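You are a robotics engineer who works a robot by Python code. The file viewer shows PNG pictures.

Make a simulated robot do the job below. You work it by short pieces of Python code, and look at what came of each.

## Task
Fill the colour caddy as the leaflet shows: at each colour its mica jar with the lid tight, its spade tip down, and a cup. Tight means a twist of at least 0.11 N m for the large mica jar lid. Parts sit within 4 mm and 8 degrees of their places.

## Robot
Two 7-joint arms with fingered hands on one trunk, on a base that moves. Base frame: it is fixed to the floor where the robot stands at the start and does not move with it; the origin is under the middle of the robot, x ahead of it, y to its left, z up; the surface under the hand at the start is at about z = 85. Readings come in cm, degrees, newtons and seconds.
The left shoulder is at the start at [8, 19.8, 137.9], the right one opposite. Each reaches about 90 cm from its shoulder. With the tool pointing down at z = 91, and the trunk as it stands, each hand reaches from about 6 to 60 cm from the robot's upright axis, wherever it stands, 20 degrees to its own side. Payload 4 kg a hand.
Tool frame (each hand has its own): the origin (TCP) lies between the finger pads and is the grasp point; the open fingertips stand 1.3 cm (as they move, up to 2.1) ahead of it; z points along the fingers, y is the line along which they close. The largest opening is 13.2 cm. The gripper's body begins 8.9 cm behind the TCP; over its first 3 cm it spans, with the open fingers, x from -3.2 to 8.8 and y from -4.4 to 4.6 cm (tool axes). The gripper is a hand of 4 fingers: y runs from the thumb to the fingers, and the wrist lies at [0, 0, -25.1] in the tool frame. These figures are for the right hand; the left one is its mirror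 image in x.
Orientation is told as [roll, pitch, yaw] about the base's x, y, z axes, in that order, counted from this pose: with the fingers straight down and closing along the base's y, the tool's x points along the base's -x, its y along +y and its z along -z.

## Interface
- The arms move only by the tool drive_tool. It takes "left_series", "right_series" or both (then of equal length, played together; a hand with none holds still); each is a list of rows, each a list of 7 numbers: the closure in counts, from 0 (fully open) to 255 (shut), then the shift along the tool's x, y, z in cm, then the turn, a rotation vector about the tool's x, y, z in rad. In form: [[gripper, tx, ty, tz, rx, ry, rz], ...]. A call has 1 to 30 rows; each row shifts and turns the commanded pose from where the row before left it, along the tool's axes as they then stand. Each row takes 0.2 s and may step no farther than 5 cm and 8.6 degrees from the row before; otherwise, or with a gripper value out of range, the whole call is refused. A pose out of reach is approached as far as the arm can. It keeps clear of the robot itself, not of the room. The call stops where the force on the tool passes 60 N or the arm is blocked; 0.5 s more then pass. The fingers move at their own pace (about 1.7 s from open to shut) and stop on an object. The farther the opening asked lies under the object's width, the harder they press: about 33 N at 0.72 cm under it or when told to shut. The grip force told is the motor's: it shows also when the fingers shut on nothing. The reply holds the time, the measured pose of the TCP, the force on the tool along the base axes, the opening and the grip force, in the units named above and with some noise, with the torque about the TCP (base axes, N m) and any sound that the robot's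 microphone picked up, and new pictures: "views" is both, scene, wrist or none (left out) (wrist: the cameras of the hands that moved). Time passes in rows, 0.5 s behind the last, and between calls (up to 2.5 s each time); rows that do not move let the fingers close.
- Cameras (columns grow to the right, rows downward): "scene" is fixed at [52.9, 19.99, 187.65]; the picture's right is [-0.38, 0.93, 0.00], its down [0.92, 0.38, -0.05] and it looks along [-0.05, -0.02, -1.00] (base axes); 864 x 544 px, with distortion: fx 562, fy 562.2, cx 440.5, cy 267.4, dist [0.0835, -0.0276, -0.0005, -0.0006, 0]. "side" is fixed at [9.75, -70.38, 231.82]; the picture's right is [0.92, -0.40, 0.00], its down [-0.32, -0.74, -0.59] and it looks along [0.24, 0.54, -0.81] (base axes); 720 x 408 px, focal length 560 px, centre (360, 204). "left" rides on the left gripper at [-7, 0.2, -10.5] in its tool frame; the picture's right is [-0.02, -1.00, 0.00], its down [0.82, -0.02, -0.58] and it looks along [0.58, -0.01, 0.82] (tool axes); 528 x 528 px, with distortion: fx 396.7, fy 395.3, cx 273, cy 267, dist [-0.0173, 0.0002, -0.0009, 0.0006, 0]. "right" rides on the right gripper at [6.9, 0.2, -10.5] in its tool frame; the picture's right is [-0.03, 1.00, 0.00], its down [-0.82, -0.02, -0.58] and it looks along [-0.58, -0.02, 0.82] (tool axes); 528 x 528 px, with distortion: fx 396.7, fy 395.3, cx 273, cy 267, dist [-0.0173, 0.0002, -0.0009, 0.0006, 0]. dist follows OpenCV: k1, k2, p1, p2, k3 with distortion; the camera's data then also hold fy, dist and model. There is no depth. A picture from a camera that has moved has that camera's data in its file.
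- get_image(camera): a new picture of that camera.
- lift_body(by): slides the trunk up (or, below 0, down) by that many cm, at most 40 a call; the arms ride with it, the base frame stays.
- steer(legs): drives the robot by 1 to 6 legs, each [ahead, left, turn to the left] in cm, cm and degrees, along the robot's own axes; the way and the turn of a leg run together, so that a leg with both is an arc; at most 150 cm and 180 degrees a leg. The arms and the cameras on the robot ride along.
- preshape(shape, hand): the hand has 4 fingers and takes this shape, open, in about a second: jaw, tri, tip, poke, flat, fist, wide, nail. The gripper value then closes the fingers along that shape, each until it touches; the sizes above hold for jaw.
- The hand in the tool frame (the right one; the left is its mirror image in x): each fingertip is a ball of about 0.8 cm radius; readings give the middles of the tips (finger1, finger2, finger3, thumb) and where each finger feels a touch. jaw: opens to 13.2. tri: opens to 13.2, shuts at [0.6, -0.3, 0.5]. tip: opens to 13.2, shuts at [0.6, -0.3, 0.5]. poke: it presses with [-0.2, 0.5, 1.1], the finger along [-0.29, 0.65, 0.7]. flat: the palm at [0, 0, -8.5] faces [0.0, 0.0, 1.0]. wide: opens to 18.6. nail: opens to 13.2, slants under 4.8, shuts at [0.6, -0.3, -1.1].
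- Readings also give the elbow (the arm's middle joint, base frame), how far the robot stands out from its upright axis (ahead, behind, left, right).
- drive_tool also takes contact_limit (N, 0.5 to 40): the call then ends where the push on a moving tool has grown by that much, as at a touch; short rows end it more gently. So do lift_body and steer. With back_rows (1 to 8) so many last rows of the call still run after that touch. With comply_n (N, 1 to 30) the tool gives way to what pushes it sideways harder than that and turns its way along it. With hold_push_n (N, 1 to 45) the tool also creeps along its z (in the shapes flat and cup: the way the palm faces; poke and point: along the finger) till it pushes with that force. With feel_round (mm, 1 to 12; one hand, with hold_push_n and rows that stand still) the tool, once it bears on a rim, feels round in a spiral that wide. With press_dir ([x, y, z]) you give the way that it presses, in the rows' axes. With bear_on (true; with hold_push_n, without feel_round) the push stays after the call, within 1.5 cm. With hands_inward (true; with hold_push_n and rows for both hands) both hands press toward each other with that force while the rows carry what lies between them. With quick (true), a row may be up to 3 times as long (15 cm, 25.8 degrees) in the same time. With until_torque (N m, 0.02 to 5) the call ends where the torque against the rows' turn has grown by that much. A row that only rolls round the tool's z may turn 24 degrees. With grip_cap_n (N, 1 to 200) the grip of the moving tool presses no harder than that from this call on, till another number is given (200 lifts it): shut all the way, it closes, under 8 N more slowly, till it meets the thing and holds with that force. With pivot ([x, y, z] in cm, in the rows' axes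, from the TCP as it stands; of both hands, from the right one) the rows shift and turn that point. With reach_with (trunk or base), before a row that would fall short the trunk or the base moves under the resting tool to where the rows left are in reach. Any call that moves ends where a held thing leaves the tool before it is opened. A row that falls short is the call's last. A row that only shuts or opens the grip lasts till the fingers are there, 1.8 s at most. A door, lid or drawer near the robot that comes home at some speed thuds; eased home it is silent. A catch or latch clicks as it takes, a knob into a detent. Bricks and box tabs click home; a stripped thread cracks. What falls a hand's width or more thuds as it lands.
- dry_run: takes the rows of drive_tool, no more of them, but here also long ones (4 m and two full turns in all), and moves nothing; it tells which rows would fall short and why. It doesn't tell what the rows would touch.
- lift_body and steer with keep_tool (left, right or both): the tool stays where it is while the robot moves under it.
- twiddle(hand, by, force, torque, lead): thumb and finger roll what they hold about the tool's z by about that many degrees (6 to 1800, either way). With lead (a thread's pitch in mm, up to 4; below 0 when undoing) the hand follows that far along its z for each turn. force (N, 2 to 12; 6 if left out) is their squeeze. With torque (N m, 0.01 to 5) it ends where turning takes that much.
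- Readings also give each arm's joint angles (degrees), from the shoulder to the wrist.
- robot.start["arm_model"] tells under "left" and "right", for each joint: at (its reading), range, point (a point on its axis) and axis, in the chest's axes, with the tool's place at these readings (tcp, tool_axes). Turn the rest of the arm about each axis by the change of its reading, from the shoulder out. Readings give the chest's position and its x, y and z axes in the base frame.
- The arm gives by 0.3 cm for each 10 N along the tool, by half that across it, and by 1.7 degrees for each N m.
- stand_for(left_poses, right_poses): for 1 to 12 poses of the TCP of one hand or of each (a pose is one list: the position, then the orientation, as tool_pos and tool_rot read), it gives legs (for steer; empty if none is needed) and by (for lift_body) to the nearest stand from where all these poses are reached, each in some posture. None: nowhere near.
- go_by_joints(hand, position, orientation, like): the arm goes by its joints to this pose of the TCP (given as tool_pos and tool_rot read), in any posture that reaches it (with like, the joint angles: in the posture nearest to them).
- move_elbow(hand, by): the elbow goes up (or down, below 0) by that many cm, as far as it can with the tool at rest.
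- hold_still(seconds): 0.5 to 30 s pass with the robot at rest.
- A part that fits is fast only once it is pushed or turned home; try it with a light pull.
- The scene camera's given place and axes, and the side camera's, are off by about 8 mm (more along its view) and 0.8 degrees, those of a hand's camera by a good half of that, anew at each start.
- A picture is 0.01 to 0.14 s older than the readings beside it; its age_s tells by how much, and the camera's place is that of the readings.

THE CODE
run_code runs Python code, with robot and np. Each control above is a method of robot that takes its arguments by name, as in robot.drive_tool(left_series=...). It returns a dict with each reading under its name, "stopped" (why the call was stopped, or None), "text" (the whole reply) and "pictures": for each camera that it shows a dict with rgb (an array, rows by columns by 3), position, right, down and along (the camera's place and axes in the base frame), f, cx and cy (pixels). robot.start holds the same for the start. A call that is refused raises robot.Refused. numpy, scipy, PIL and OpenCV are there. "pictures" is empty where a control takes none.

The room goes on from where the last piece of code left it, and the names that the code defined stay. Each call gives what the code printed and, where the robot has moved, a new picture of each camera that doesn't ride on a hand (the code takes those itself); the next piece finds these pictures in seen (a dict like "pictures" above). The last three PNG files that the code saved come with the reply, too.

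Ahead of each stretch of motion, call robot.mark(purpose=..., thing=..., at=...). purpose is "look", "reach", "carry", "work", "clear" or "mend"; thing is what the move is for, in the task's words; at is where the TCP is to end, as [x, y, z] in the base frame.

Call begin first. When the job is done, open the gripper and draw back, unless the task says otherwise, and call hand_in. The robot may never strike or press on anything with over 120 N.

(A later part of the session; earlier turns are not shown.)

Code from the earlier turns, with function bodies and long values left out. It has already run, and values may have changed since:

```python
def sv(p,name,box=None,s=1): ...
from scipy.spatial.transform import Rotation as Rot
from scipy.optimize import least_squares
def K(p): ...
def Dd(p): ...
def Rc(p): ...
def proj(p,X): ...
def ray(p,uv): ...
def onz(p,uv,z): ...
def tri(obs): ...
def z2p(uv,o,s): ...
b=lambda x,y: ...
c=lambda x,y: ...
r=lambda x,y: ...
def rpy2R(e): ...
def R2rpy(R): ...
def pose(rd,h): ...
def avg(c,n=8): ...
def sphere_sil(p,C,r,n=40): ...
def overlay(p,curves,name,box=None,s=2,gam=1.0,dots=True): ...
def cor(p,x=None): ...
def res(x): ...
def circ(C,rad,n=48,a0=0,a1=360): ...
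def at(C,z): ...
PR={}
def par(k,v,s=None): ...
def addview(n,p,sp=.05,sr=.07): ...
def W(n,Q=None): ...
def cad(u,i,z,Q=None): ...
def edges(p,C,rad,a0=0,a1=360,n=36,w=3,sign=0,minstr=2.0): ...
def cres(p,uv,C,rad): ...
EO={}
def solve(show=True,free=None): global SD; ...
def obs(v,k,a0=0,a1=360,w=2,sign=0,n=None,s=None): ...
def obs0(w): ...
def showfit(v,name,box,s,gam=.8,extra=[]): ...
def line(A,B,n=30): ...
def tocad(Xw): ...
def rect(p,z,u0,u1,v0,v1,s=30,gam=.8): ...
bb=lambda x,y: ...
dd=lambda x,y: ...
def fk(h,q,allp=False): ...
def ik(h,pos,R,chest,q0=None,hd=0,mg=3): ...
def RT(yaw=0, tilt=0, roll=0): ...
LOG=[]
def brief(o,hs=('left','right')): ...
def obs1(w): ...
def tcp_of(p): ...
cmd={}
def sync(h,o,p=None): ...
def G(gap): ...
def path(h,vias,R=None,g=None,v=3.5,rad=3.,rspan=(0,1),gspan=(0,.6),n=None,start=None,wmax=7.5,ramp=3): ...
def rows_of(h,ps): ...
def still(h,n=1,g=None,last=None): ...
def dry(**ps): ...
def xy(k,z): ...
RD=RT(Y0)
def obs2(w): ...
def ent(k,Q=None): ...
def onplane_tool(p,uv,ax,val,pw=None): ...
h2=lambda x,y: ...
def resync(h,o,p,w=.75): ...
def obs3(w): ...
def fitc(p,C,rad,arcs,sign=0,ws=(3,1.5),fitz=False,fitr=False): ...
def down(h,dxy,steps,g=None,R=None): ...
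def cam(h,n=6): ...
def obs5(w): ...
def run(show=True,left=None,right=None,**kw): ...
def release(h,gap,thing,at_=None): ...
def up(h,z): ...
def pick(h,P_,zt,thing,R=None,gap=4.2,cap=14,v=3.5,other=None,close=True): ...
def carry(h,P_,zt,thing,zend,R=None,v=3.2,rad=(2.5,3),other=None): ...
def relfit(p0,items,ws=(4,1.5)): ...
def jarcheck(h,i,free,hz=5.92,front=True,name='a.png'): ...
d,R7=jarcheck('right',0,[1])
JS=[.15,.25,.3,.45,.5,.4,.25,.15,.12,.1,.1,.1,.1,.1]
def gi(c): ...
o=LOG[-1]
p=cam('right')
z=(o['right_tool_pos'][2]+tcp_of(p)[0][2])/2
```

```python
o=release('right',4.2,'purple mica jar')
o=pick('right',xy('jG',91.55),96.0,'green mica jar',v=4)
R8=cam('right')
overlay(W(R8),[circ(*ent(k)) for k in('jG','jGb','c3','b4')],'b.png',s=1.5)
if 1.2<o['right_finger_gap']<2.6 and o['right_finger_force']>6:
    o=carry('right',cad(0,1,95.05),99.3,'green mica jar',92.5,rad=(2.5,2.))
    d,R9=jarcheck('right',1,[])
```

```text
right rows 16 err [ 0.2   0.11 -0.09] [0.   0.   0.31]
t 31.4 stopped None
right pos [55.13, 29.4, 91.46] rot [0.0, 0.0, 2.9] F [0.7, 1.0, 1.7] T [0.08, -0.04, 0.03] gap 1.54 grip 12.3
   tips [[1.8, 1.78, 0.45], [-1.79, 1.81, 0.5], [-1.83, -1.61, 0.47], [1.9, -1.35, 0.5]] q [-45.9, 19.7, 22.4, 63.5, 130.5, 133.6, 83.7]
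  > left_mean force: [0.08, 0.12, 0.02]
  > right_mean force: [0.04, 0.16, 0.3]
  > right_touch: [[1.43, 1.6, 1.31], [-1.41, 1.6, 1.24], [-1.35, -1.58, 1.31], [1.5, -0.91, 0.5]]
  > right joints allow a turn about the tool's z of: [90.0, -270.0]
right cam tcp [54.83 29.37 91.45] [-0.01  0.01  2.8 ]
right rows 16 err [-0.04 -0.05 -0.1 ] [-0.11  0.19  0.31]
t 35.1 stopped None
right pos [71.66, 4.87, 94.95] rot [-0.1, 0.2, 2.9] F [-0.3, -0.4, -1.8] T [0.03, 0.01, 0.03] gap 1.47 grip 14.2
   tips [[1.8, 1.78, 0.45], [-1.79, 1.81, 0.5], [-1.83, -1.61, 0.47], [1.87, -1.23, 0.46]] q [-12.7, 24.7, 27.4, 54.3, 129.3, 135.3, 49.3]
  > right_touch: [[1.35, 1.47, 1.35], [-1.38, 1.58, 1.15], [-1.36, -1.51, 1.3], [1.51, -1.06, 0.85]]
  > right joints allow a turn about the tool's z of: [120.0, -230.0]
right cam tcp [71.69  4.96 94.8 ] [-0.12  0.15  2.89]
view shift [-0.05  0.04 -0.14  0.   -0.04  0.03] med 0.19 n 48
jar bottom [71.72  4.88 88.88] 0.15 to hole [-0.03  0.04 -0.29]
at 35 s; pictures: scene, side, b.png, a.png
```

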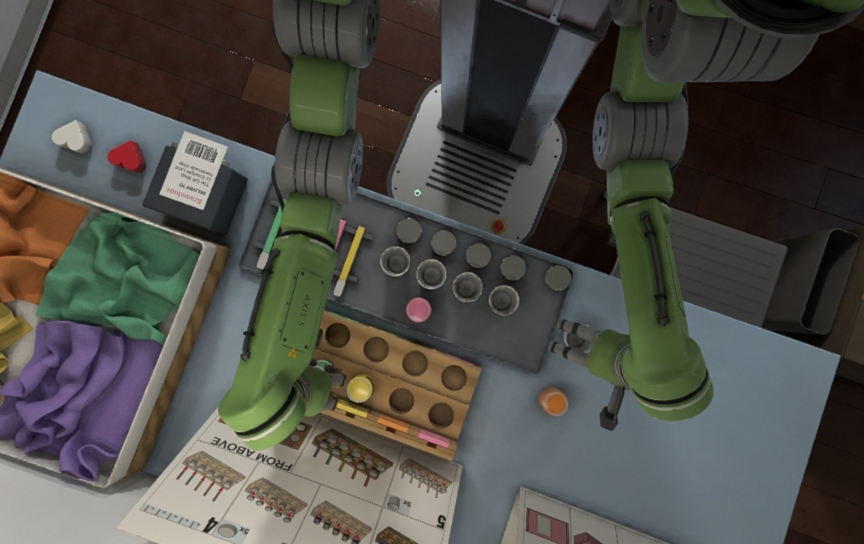

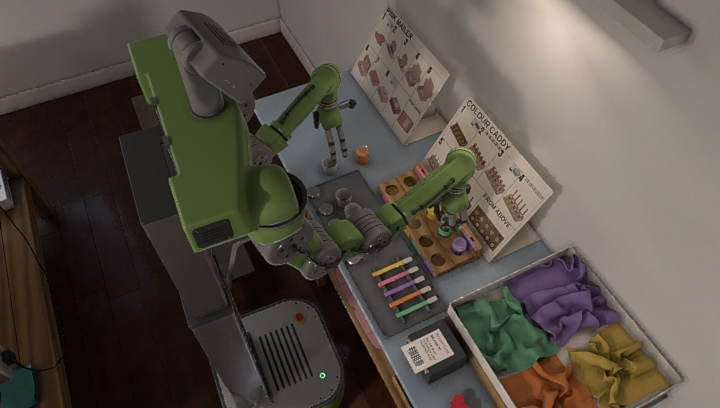

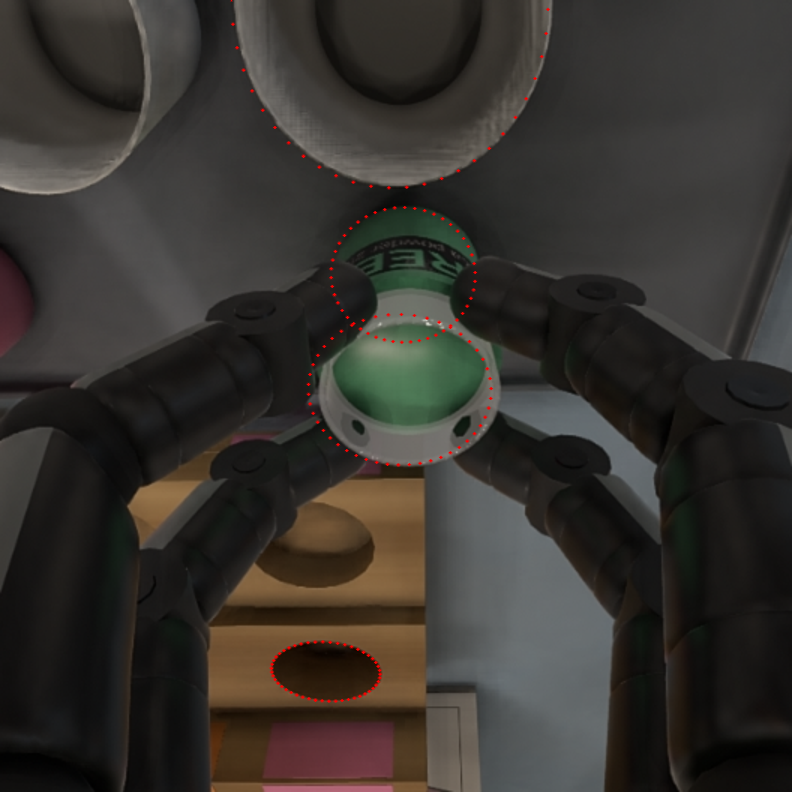

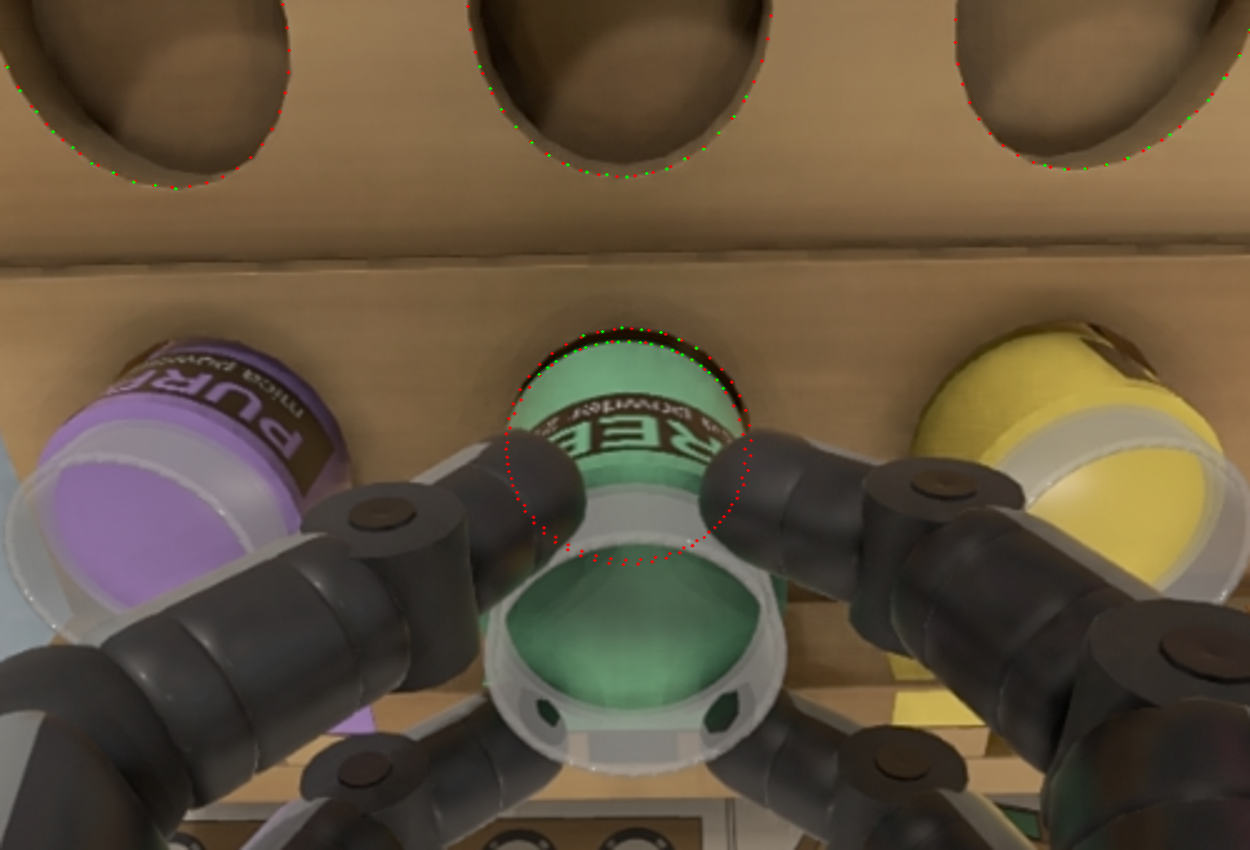

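```python
o=run(right=down('right',[0,.04],JS),contact_limit=4)
print('seat z',cmd['right'][0])
s0=(255,)+cmd['right']
pp=path('right',[up('right',96),xy('jP',96),xy('jP',91.55),xy('jP',96.5),cad(0,4,96.5),cad(0,4,92.4)],v=4.9,rad=.5,ramp=1); print(len(pp)); dry(right=pp)
for z in(92.4,96.5): print(ik('right',cad(0,4,z),RD,np.array([12.1,13.05,137.7]),o['right_joint angles']))
```

```text
right rows 14 err [0.07 0.03 0.  ] [-0.09  0.09  0.27]
t 38.0 stopped stopped in row 12 (right hand): the force on the tool changed by as much as was asked; the commanded pose now lies on the row's line, as far along as the tool got
right pos [71.75, 4.98, 92.48] rot [-0.1, 0.2, 2.9] F [0.6, -0.5, -0.5] T [0.01, -0.03, -0.02] gap 1.47 grip 13.8
   tips [[1.8, 1.78, 0.45], [-1.79, 1.81, 0.5], [-1.83, -1.61, 0.47], [1.87, -1.23, 0.46]] q [-12.8, 25.7, 23.3, 54.2, 133.2, 129.5, 53.3]
  > right_touch: [[1.4, 1.54, 1.32], [-1.43, 1.6, 1.21], [-1.37, -1.46, 1.27], [1.48, -1.02, 0.8]]
  > right joints allow a turn about the tool's z of: [120.0, -230.0]
  > stopped in row 12 (right hand): the force on the tool changed by as much as was asked; the commanded pose now lies on the row's line, as far along as the tool got
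seat z [71.7   4.96 92.47]
11
every row is in reach
right fingertips at the last pose, as now bent (base frame): [[68.8, 28.2, 91.9], [72.4, 28.5, 91.9], [72.5, 25.1, 91.9], [68.8, 25.3, 92.0]]
(array([-33.26,  59.09,  -1.84,  29.03, 147.2 , 104.41,  87.86]), np.float64(0.002934394128299596), array([ 45.43,   9.95, 123.07]))
(array([-33.26,  54.48,   5.3 ,  34.98, 141.08, 116.49,  81.74]), np.float64(0.0050336080027053795), array([ 45.02,   9.68, 122.65]))
at 38 s; pictures: scene, side
```

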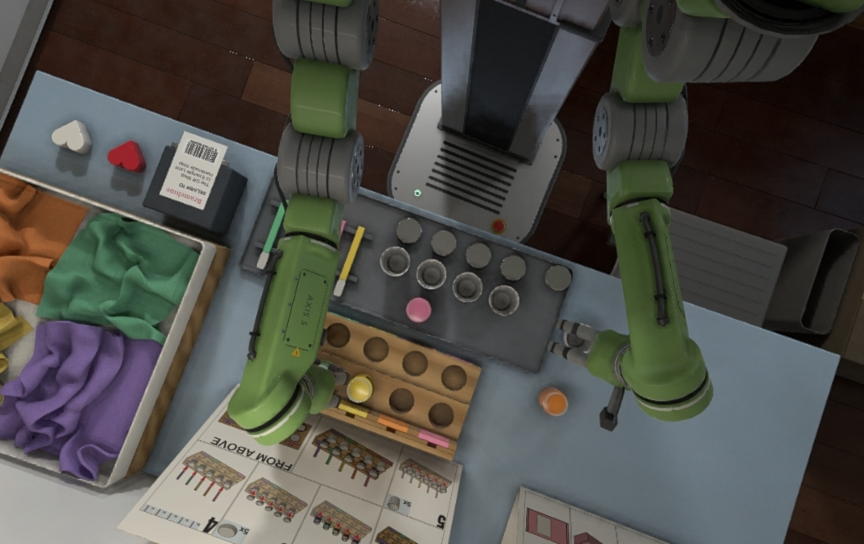

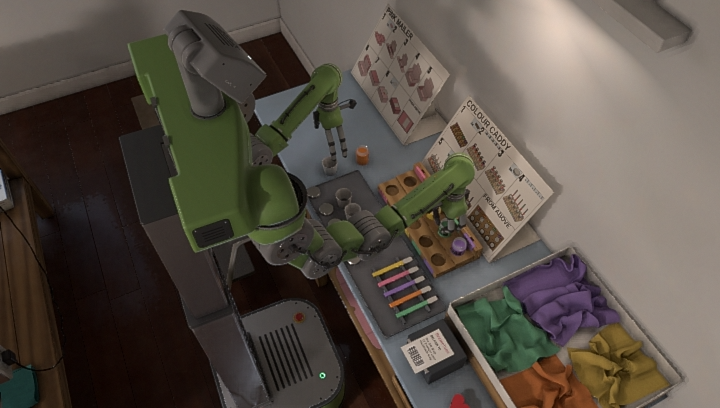

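```python
def jarcheck(h,i,free,hz=5.92,front=True,name='a.png'):
    p0=cam(h); t,R=tcp_of(p0); it=[]
    for j in free:
        if abs(j-i)==1: it.append((f'b{j}',)+(((100,280) if j<i else (80,260)) if front else ((-100,80) if j<i else (-80,100)))+(1,))
    if front:
        it.append((f'f{i}',-70,70,1)); it.append((f'b{i}',150,210,1))
        if i>0: it.append((f'f{i-1}',-100,10,1))
        if i<4: it.append((f'f{i+1}',-10,100,1))
    else: it.append((f'b{i}',-30,30,1))
    p,E=relfit(p0,it); t=t+p['position']-W(p0)['position']
    Cj,_,uvj,e=fitc(p,t-[0,0,hz],2.09,[(130,230) if front else (-50,50)],0,ws=(2,1.5)); d=ent(f'b{i}')[0]-Cj
    print('tcp',t,'jar bottom',Cj,round(e,2),'to hole',d)
    overlay(p,[circ(*ent(k[0])) for k in it]+E+[circ(Cj,2.09),uvj],name,(20,0,520,340),2.5,.8)
    return d,p0
o=release('right',4.2,'green mica jar')
o=pick('right',xy('jP',91.55),96.0,'pink mica jar',v=3.5)
R10=cam('right')
if 1.2<o['right_finger_gap']<2.6 and o['right_finger_force']>6:
    o=carry('right',cad(0,4,95.1),96.5,'pink mica jar',92.5,v=3)
    d,R11=jarcheck('right',4,[3])
```

```text
right rows 13 err [-0.05  0.17  0.05] [-0.1   0.1   0.31]
t 43.3 stopped None
right pos [55.49, 16.29, 91.6] rot [-0.1, 0.1, 2.9] F [0.1, 0.1, 0.7] T [0.05, -0.05, 0.0] gap 1.82 grip 9.7
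   tips [[1.8, 1.68, 0.47], [-1.85, 1.58, 0.56], [-1.81, -1.6, 0.49], [1.98, -1.52, 0.41]] q [-32.9, -0.6, 34.8, 76.3, 123.6, 143.1, 63.8]
  > left_mean force: [0.13, -0.01, 0.07]
  > right_mean force: [0.0, -0.18, 0.08]
  > right_touch: [[1.41, 1.54, 1.2], [-1.39, 1.38, 1.22], [-1.45, -1.53, 1.3], [1.49, -1.17, 0.4]]
  > right joints allow a turn about the tool's z of: [120.0, -250.0]
right cam tcp [55.51 16.27 91.54] [-0.17  0.07  2.84]
right rows 11 err [-0.02  0.11  0.1 ] [-0.21  0.19  0.31]
t 46.0 stopped None
right pos [70.69, 26.63, 95.2] rot [-0.2, 0.2, 2.9] F [0.7, 0.2, -0.7] T [0.0, 0.0, 0.02] gap 1.68 grip 13.8
   tips [[1.8, 1.68, 0.47], [-1.79, 1.35, 0.39], [-1.8, -1.61, 0.52], [2.02, -1.4, 0.44]] q [-33.3, 54.6, 2.8, 35.7, 142.2, 114.1, 83.0]
  > right_touch: [[1.46, 1.58, 1.34], [-1.48, 1.0, 0.52], [-1.45, -1.34, 1.19], [1.58, -1.25, 0.65]]
  > right joints allow a turn about the tool's z of: [90.0, -260.0]
right cam tcp [70.69 26.58 95.2 ] [-0.18  0.09  2.73]
view shift [-0.01 -0.06  0.03  0.04  0.04  0.02] med 0.16 n 54
tcp [70.66 26.57 95.14] jar bottom [70.45 26.38 89.22] 0.14 to hole [ 0.26  0.14 -0.63]
at 46 s; pictures: scene, side, a.png
```

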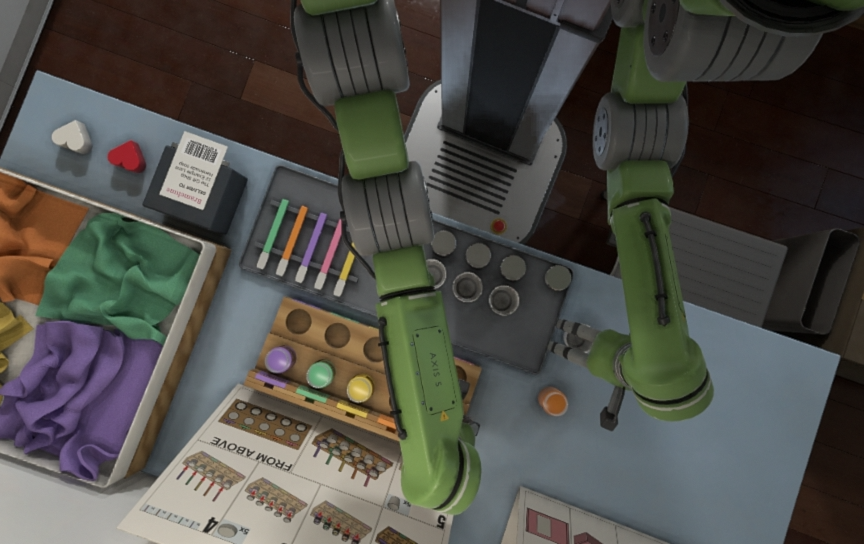

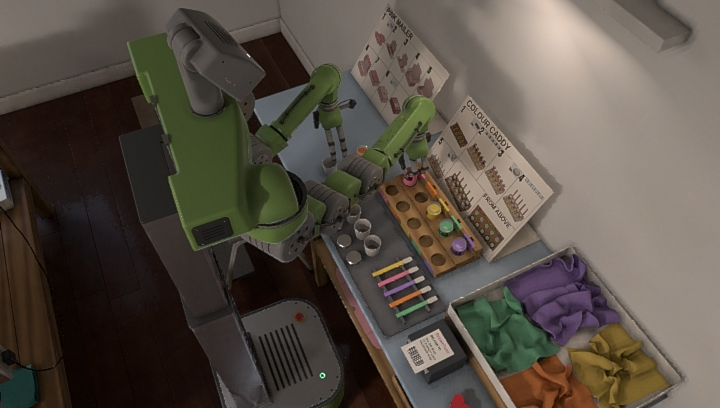

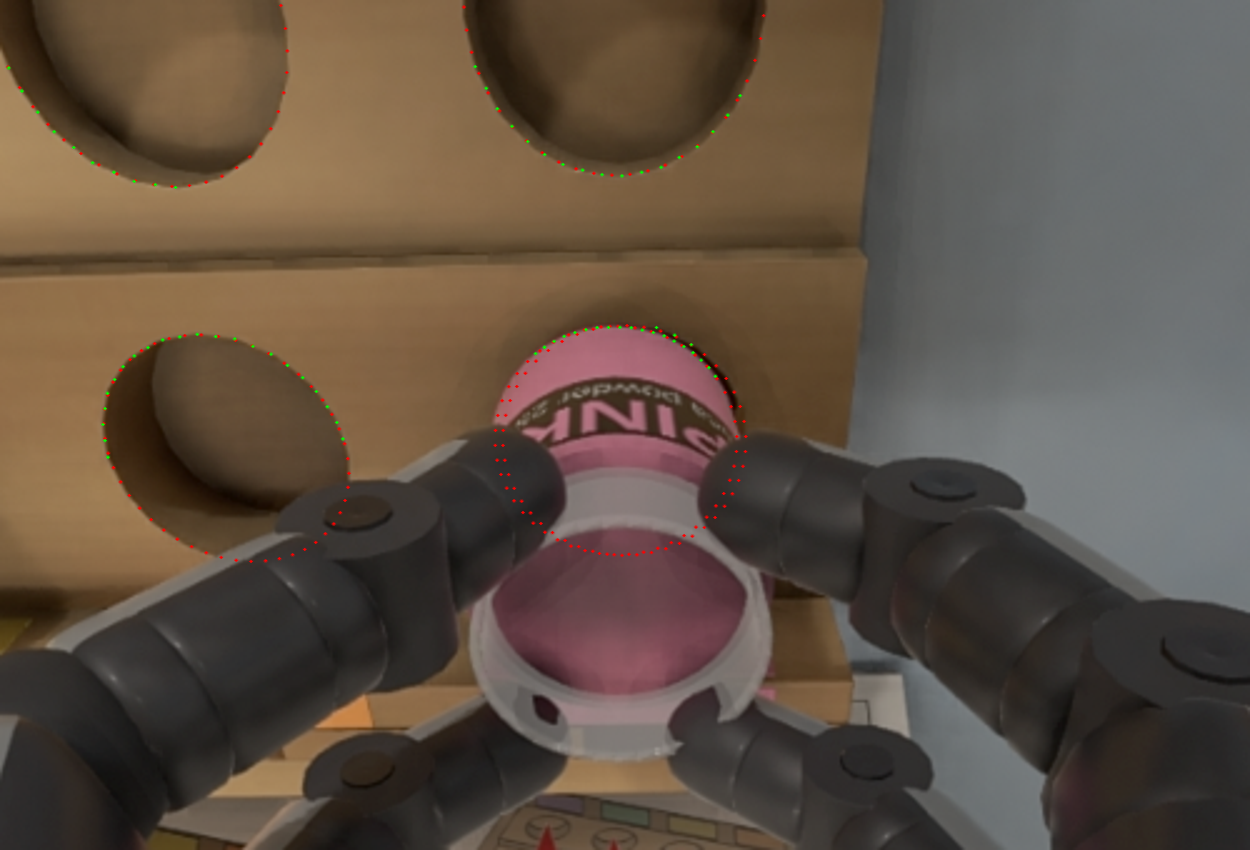

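```python
o=run(right=down('right',[.24,.14],[.1,.2,.25,.3,.45,.45,.35,.2,.15,.12,.1,.1,.1,.1,.1]),contact_limit=4)
print('seat z',cmd['right'][0]); p=cam('right'); sv(p,'a.png',s=1.5)
```

```text
right rows 15 err [ 0.11  0.08 -0.  ] [-0.12  0.05  0.24]
t 48.8 stopped stopped in row 11 (right hand): the force on the tool changed by as much as was asked; the commanded pose now lies on the row's line, as far along as the tool got
right pos [71.02, 26.78, 92.57] rot [-0.1, 0.1, 2.9] F [0.0, -0.7, 1.4] T [0.02, 0.02, -0.01] gap 1.6 grip 14.2
   tips [[1.8, 1.68, 0.47], [-1.78, 1.38, 0.46], [-1.8, -1.61, 0.52], [2.02, -1.4, 0.44]] q [-33.3, 60.3, -3.6, 29.5, 147.3, 104.0, 87.9]
  > right_touch: [[1.34, 1.48, 1.33], [-1.4, 0.99, 0.63], [-1.48, -1.42, 1.37], [1.6, -1.32, 0.7]]
  > right joints allow a turn about the tool's z of: [80.0, -260.0]
  > stopped in row 11 (right hand): the force on the tool changed by as much as was asked; the commanded pose now lies on the row's line, as far along as the tool got
seat z [70.95 26.66 92.58]
right cam tcp [71.09 26.71 92.6 ] [-0.14  0.02  2.76]
at 49 s; pictures: scene, side, a.png
```

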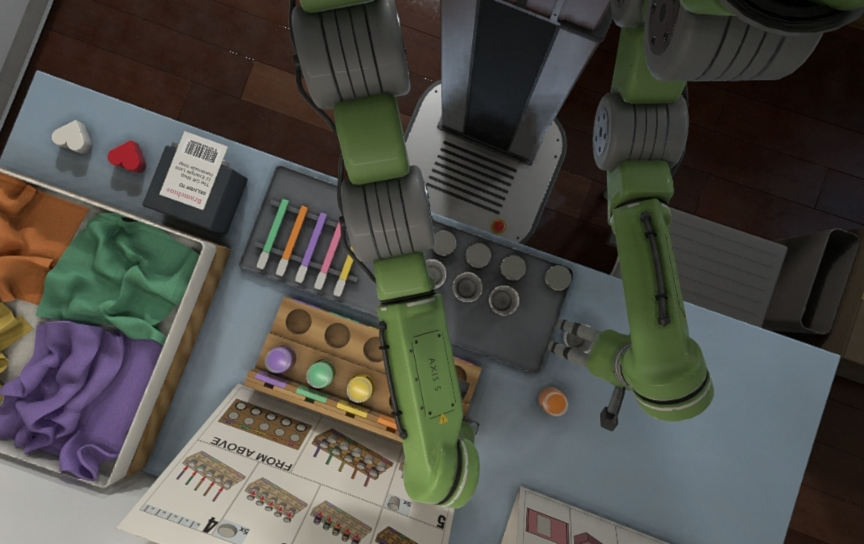

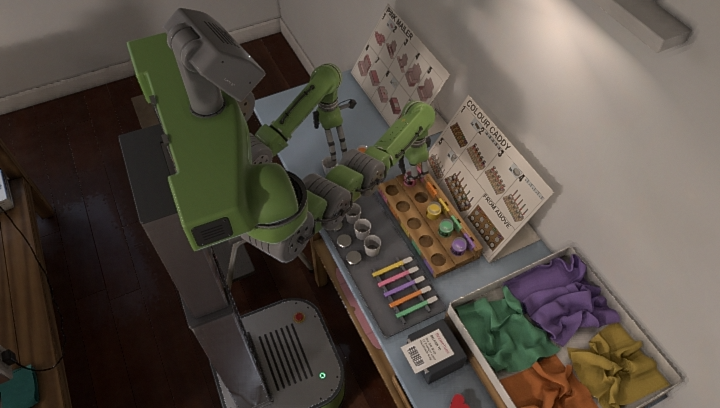

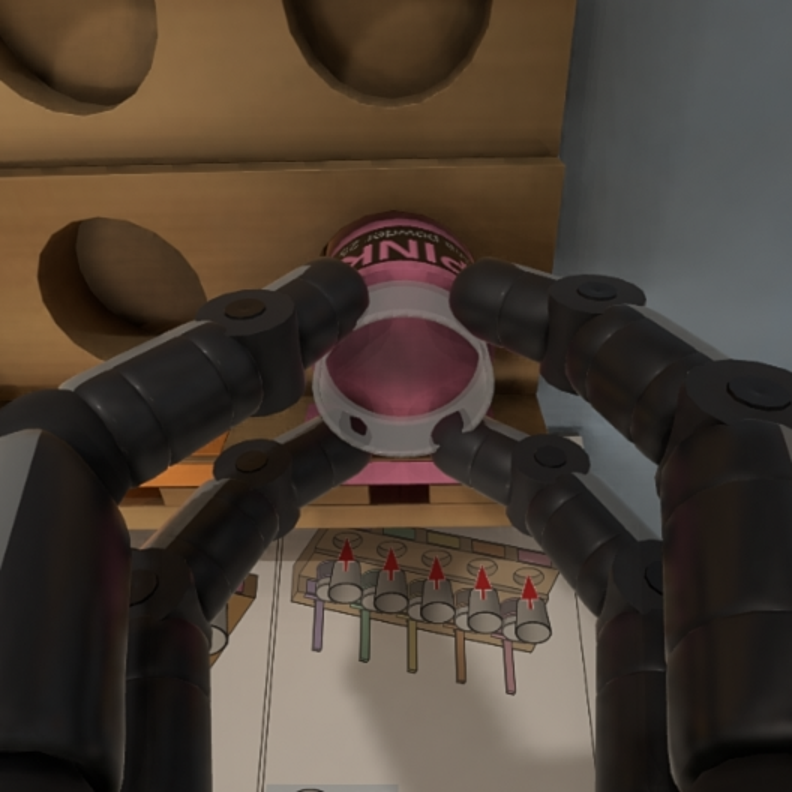

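```python
def wind(h,pp,deg,i0=2,i1=None,R0_=None):
    # roll about the tool's z, spread evenly over rows i0..i1 (deg>0: clockwise from above)
    R0_=cmd[h][1] if R0_ is None else R0_; N=len(pp); i1=N if i1 is None else i1
    w=np.zeros(N); w[i0:i1]=1; w[i0]=w[i1-1]=.5; f=np.cumsum(w)/w.sum()
    return [(g,p,R0_@Rot.from_euler('z',deg*f[i],degrees=True).as_matrix()) for i,(g,p,_) in enumerate(pp)]
o=release('right',4.2,'pink mica jar')
robot.mark(purpose='reach',thing='first jar lid',at=list(xy('l0',86.9)))
pp=path('right',[up('right',96),xy('l0',95),xy('l0',92.3)],g=G(4.8),n=25,rad=2.5,gspan=(.15,.6),ramp=2)
pp=wind('right',pp,-180,2)
print(np.abs(rows_of('right',pp)).max(0)); o=run(right=pp)
R12=cam('right')
cmd['left']=(np.array([50.82,45.24,98.7]),RT(0.05))
robot.mark(purpose='reach',thing='orange mica jar',at=list(xy('jO',91.2)))
o=run(left=path('left',[xy('jO',97.5),xy('jO',94.0)],RD,G(4.4),v=2.5,rad=3))
L2=cam('left')
overlay(W(L2),[circ(*ent(k)) for k in('jO','jOb','c4','c4b','l4','c3','l3')],'a.png',s=2)
overlay(W(R12),[circ(*ent(k)) for k in('l0','l0b','l1','c0','c1','c0b')],'b.png',s=2)
```

```text
[174.     1.55   1.55   1.51   0.     0.     0.14]
right rows 25 err [-0.12 -0.05  0.26] [-0.1  -0.    0.01]
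t 56.4 stopped None
right pos [43.04, 8.89, 92.56] rot [0.1, 0.0, -177.4] F [-1.2, -0.5, -0.3] T [-0.01, -0.01, 0.0] gap 4.77 grip 0.1
   tips [[1.82, 3.22, 0.55], [-1.85, 3.15, 0.54], [-1.87, -3.18, 0.51], [1.75, -3.1, 0.57]] q [-34.1, -49.6, 73.6, 80.7, 131.4, 132.3, -107.0]
  > right joints allow a turn about the tool's z of: [300.0, -70.0]
right cam tcp [43.08  8.87 92.38] [   0.11   -0.   -177.36]
left rows 8 err [-0.1  -0.09 -0.04] [ 0.2  -0.09 -0.09]
t 59.1 stopped None
left pos [61.12, 43.25, 93.96] rot [0.2, -0.1, 2.5] F [-0.2, 0.9, 0.0] T [-0.02, -0.02, 0.02] gap 4.36 grip 0.0
   tips [[-1.72, 3.0, 0.47], [1.82, 2.98, 0.52], [1.77, -3.02, 0.51], [-1.85, -2.92, 0.49]] q [14.0, -13.0, 66.6, 52.1, 49.1, -133.5, 127.7]
  > left joints allow a turn about the tool's z of: [320.0, -50.0]
left cam tcp [61.   43.24 94.07] [ 0.28 -0.13  2.57]
at 59 s; pictures: scene, side, a.png, b.png
```

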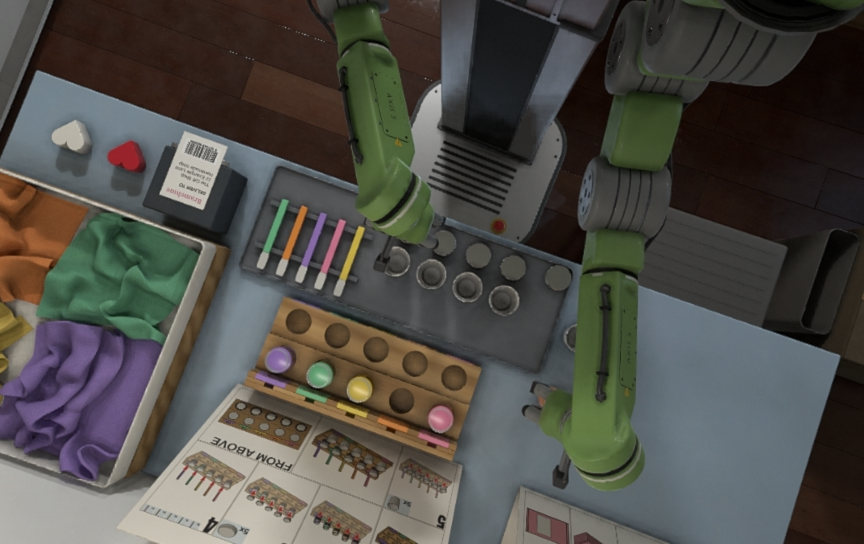

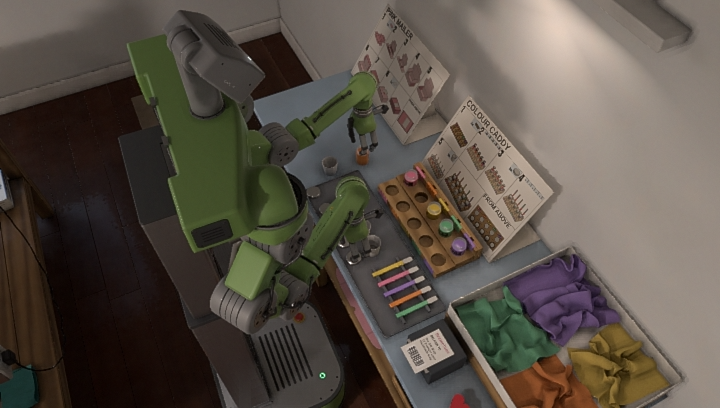

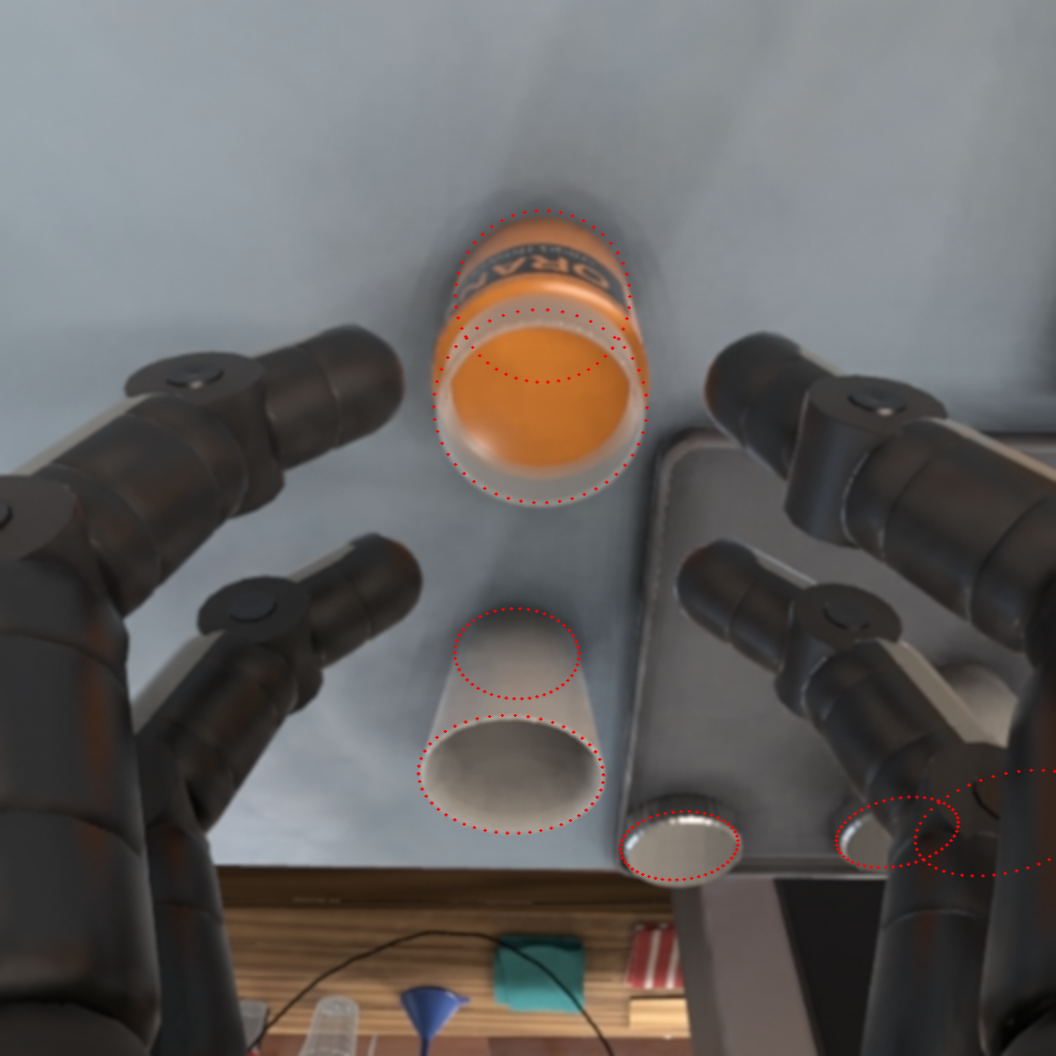

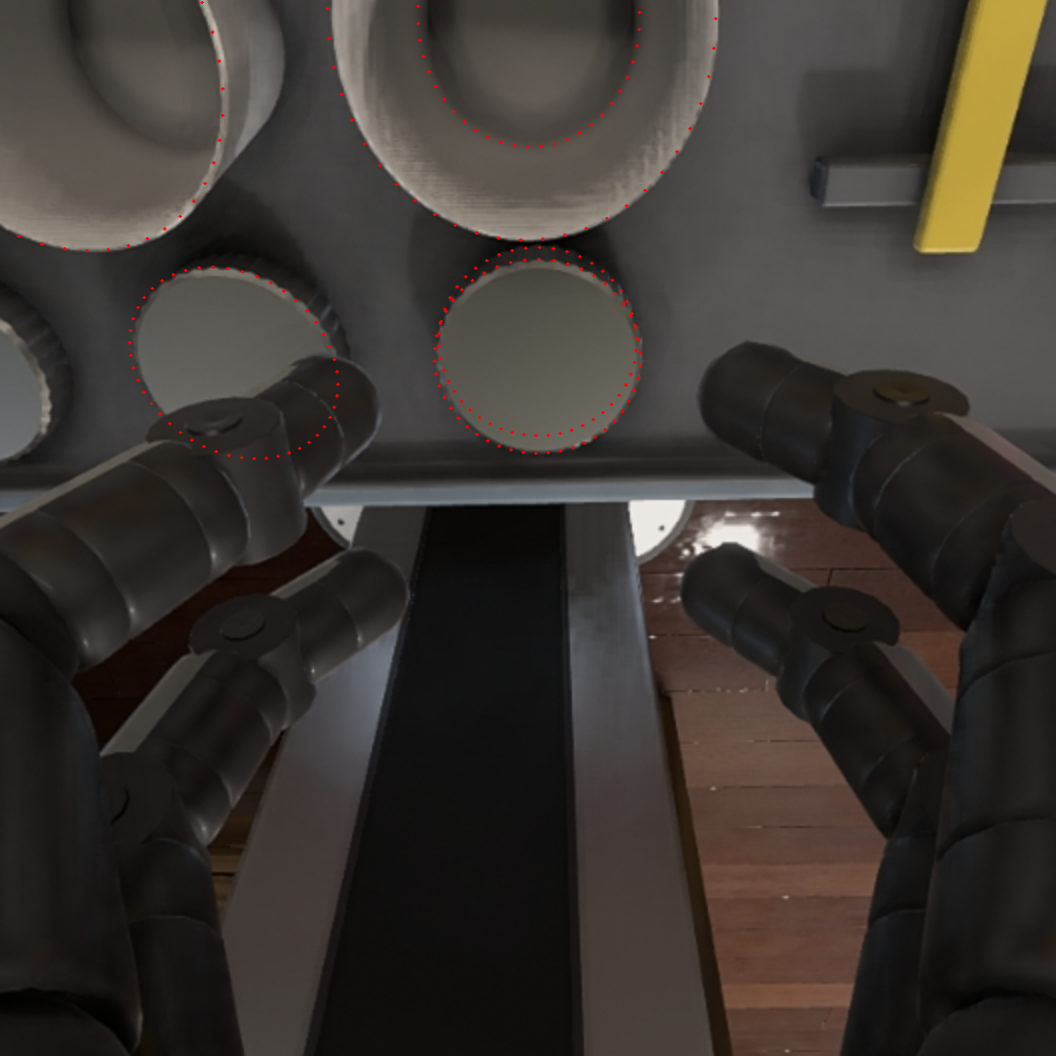

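```python
addview('L2',L2,.08,.1); addview('R12',R12,.08,.1)
def obs6(w):
    obs('L2','jO',100,260,w=w+1,sign=-1 if False else 0); obs('L2','jOb',-50,50,w=w+1); obs('L2','c4',100,260,w=w); obs('L2','l4',100,260,w=w+1,sign=-1)
    obs('R12','c0',90,270,w=w,sign=-1); obs('R12','c1',170,240,w=w,sign=-1); obs('R12','l0',w=w,sign=-1); obs('R12','l1',-40,130,w=w,sign=-1)
    obs('L1','c4',100,270,w=w); obs('L1','l4',120,270,w=w+1,sign=-1)
for w in(3,1.5):
    obs6(w); solve(w<2)
print({k:float(round(PR[k],2)) for k in PR if k[:3] in('L0_','L1_','L2_','R12')})
showfit('L2','a.png',(190,90,400,460),3.2,extra=[circ(*ent('jOs'))])
showfit('R12','b.png',(40,80,380,250),4,gam=.6,extra=[circ(*ent('l0b')),circ(*ent('l1b'))])
print({f'{v}{k}':round(float(np.median(np.abs(cres(W(v),uv,*ent(k))))),2) for (v,k),(uv,_) in EO.items() if len(uv) and (k[0]=='l' or v[0]=='L')})
```

```text
cost 77.03397892380073 scene0=0.01(0.28) scene1=0.01(0.31) scene2=0.86(0.14) scene3=0.65(0.18) scene4=-0.47(0.16) scene5=-0.10(0.09) side0=0.00(0.47) side1=0.27(0.46) side2=0.49(0.34) side3=0.15(0.15) side4=0.26(0.15) side5=-0.11(0.13) left0=0.04(0.09) left1=0.08(0.08) left2=0.45(0.08) left3=0.21(0.16) left4=0.06(0.19) left5=0.23(0.15) right0=0.11(0.04) right1=-0.06(0.05) right2=0.08(0.06) right3=0.15(0.10) right4=0.01(0.08) right5=-0.20(0.08) cx=71.35(0.05) cy=12.11(0.05) cyaw=2.62(0.09) pitch=7.21(0.01) df=-6.60(0.01) ds=4.53(0.07) zf=87.82(0.07) zb=88.63(0.07) zs=91.64(0.19) rf=2.24(0.01) rb=2.18(0.01) zff=86.06(0.08) zt=85.64(0.07) zl=86.52(0.08) rl=2.22(0.01) zj=91.64(0.07) rn=1.89(0.02) rj=2.09(0.01) zc=90.45(0.07) rc=2.55(0.01) rcb=2.02(0.04) dtray=0.34(0.07) zsh=90.47(0.32) jYx=55.53(0.04) jYy=7.49(0.04) jOx=61.20(0.06) jOy=43.36(0.07) jGx=54.92(0.05) jGy=29.27(0.06) jPx=55.53(0.04) jPy=16.11(0.04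) jVx=55.20(0.05) jVy=22.68(0.05) c0x=49.34(0.03) c0y=9.21(0.03) c1x=49.05(0.03) c1y=15.80(0.04) c2x=48.75(0.04) c2y=22.39(0.05) c3x=48.46(0.05) c3y=28.99(0.05) c4x=49.50(0.06) c4y=43.41(0.06) l0x=43.16(0.04) l0y=8.92(0.03) l1x=42.87(0.04) l1y=15.53(0.04) l2x=42.59(0.04) l2y=22.13(0.04) l3x=42.28(0.04) l3y=28.72(0.04) l4x=40.91(0.05) l4y=36.73(0.05) zbf=86.47(0.08) dcS=0.06(0.01) dlS=0.01(0.01) dbS=-0.02(0.01)
{'L0_0': 0.0, 'L0_1': 0.13, 'L0_2': 0.03, 'L0_3': -0.12, 'L0_4': 0.01, 'L0_5': 0.02, 'L1_0': 0.01, 'L1_1': -0.08, 'L1_2': -0.0, 'L1_3': 0.07, 'L1_4': 0.01, 'L1_5': -0.01, 'L2_0': -0.01, 'L2_1': -0.06, 'L2_2': -0.02, 'L2_3': 0.07, 'L2_4': -0.02, 'L2_5': 0.01, 'R12_0': -0.02, 'R12_1': 0.03, 'R12_2': -0.06, 'R12_3': -0.01, 'R12_4': -0.04, 'R12_5': 0.01}
{'L0l2': 0.23, 'L0l3': 0.14, 'L0l4': 0.22, 'R1l0': 0.04, 'R1l1': 0.12, 'L1c4': 0.24, 'L1l4': 0.28, 'S0l0*': 0.12, 'S0l1*': 0.23, 'S0l2*': 0.15, 'S0l3*': 0.19, 'D0l3*': 0.19, 'L2jO': 0.04, 'L2jOb': 0.37, 'L2c4': 0.16, 'L2l4': 0.32, 'R12l0': 0.21, 'R12l1': 0.09}
at 59 s; pictures: a.png, b.png
```

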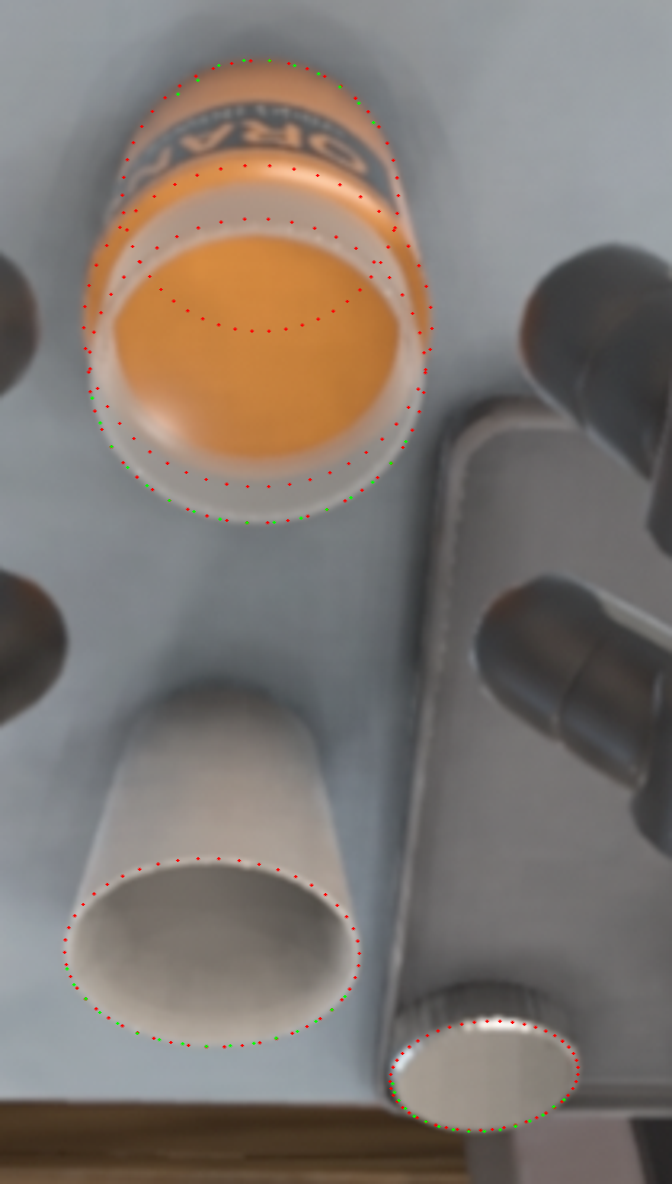

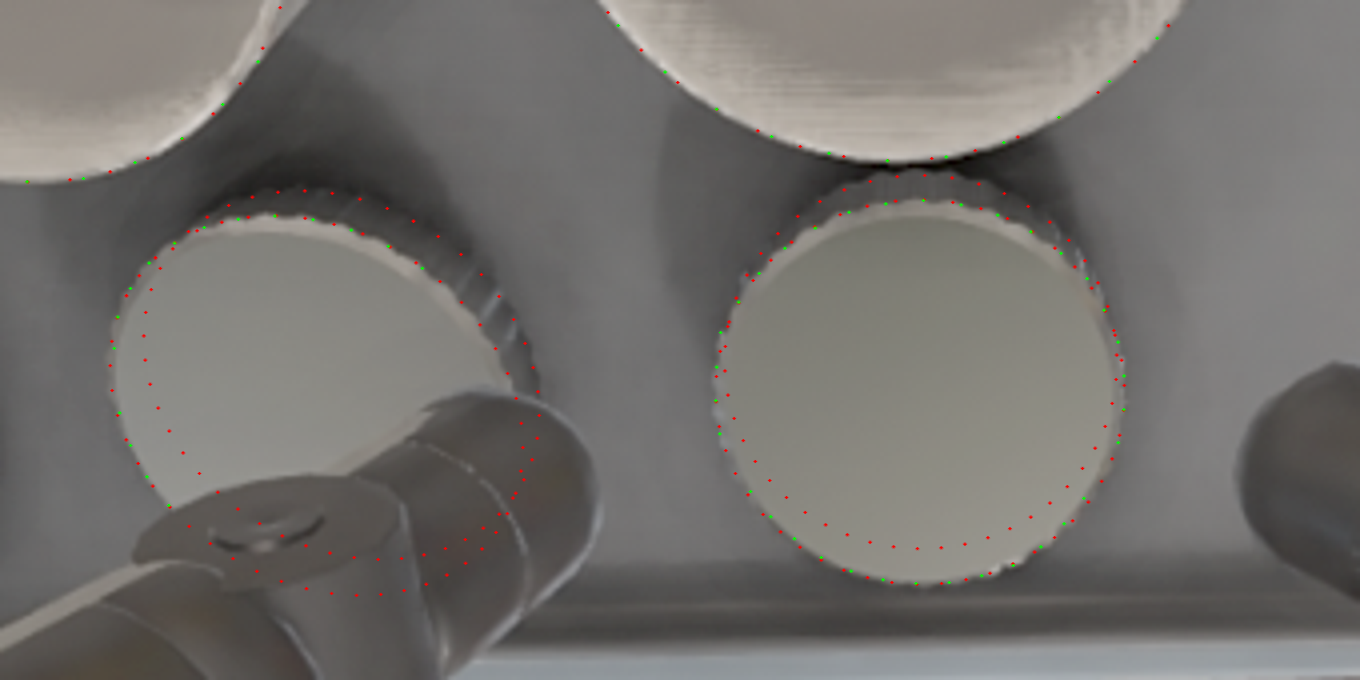

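```python
t=(np.array(o['left_tool_pos'])+tcp_of(L2)[0])/2; cmd['left']=(cmd['left'][0]*.25+t*.75,cmd['left'][1]); print(cmd['left'][0])
pp=path('left',[xy('jO',91.25)],RD,G(4.2),n=4)
pp+=still('left',1,last=pp[-1])+still('left',1,255,pp[-1])
o=run(left=pp,grip_cap_n=14)
L3=cam('left'); overlay(W(L3),[circ(*ent(k)) for k in('jO','jOb','c4')],'b.png',s=1.5)
if 1.2<o['left_finger_gap']<2.6 and o['left_finger_force']>6:
    robot.mark(purpose='carry',thing='orange mica jar',at=list(cad(0,3,92.5)))
    pp=path('left',[up('left',99.5),cad(0,3,99.5),cad(0,3,95.2)],RD,v=3.2,rad=[4,1.8],ramp=4)
    o=run(left=pp); L4=cam('left')
    overlay(W(L4),[circ(*ent(k)) for k in('b3','f2','f3','f4')]+[circ(tcp_of(L4)[0]-[0,0,5.95],2.09)]+[line(cad(u,1,91.3),cad(u,5,91.3),90) for u in(3.2,4.15,4.8,5.7)],'a.png',s=2)
```

```text
[61.1  43.27 94.01]
left rows 6 err [-0.05 -0.02  0.01] [ 0.2   0.11 -0.09]
t 62.0 stopped None
left pos [61.15, 43.34, 91.26] rot [0.2, 0.1, 2.5] F [0.1, 0.1, -0.4] T [-0.02, 0.0, -0.05] gap 1.85 grip 9.4
   tips [[-1.84, 1.46, 0.4], [1.82, 1.48, 0.36], [1.75, -1.53, 0.47], [-1.88, -1.51, 0.42]] q [14.1, -11.7, 61.9, 52.1, 45.7, -128.2, 124.1]
  > left_mean force: [0.15, 0.04, 0.03]
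  > left_touch: [[-1.41, 1.14, 0.49], [1.48, 1.06, 0.43], [1.36, -1.12, 0.39], [-1.52, -1.15, 0.43]]
  > right_mean force: [0.14, 0.02, -0.02]
  > left joints allow a turn about the tool's z of: [310.0, -50.0]
left cam tcp [61.11 43.38 91.33] [0.18 0.07 2.59]
left rows 15 err [-0.09 -0.25  0.02] [ 0.2   0.11 -0.09]
t 65.5 stopped None
left pos [70.93, 19.06, 95.22] rot [0.2, 0.1, 2.5] F [0.6, -0.2, -0.2] T [-0.02, 0.01, -0.02] gap 1.59 grip 10.0
   tips [[-1.78, 1.44, 0.52], [1.82, 1.53, 0.48], [1.8, -1.4, 0.43], [-1.92, -1.37, 0.44]] q [-15.2, 16.8, 54.9, 26.2, 41.3, -121.0, 149.1]
  > left_touch: [[-1.55, 1.2, 0.47], [1.56, 1.14, 0.49], [1.48, -1.0, 0.38], [-1.51, -1.0, 0.46]]
  > left joints allow a turn about the tool's z of: [330.0, -20.0]
left cam tcp [70.92 19.18 95.34] [0.23 0.05 2.47]
at 65 s; pictures: scene, side, b.png, a.png
```

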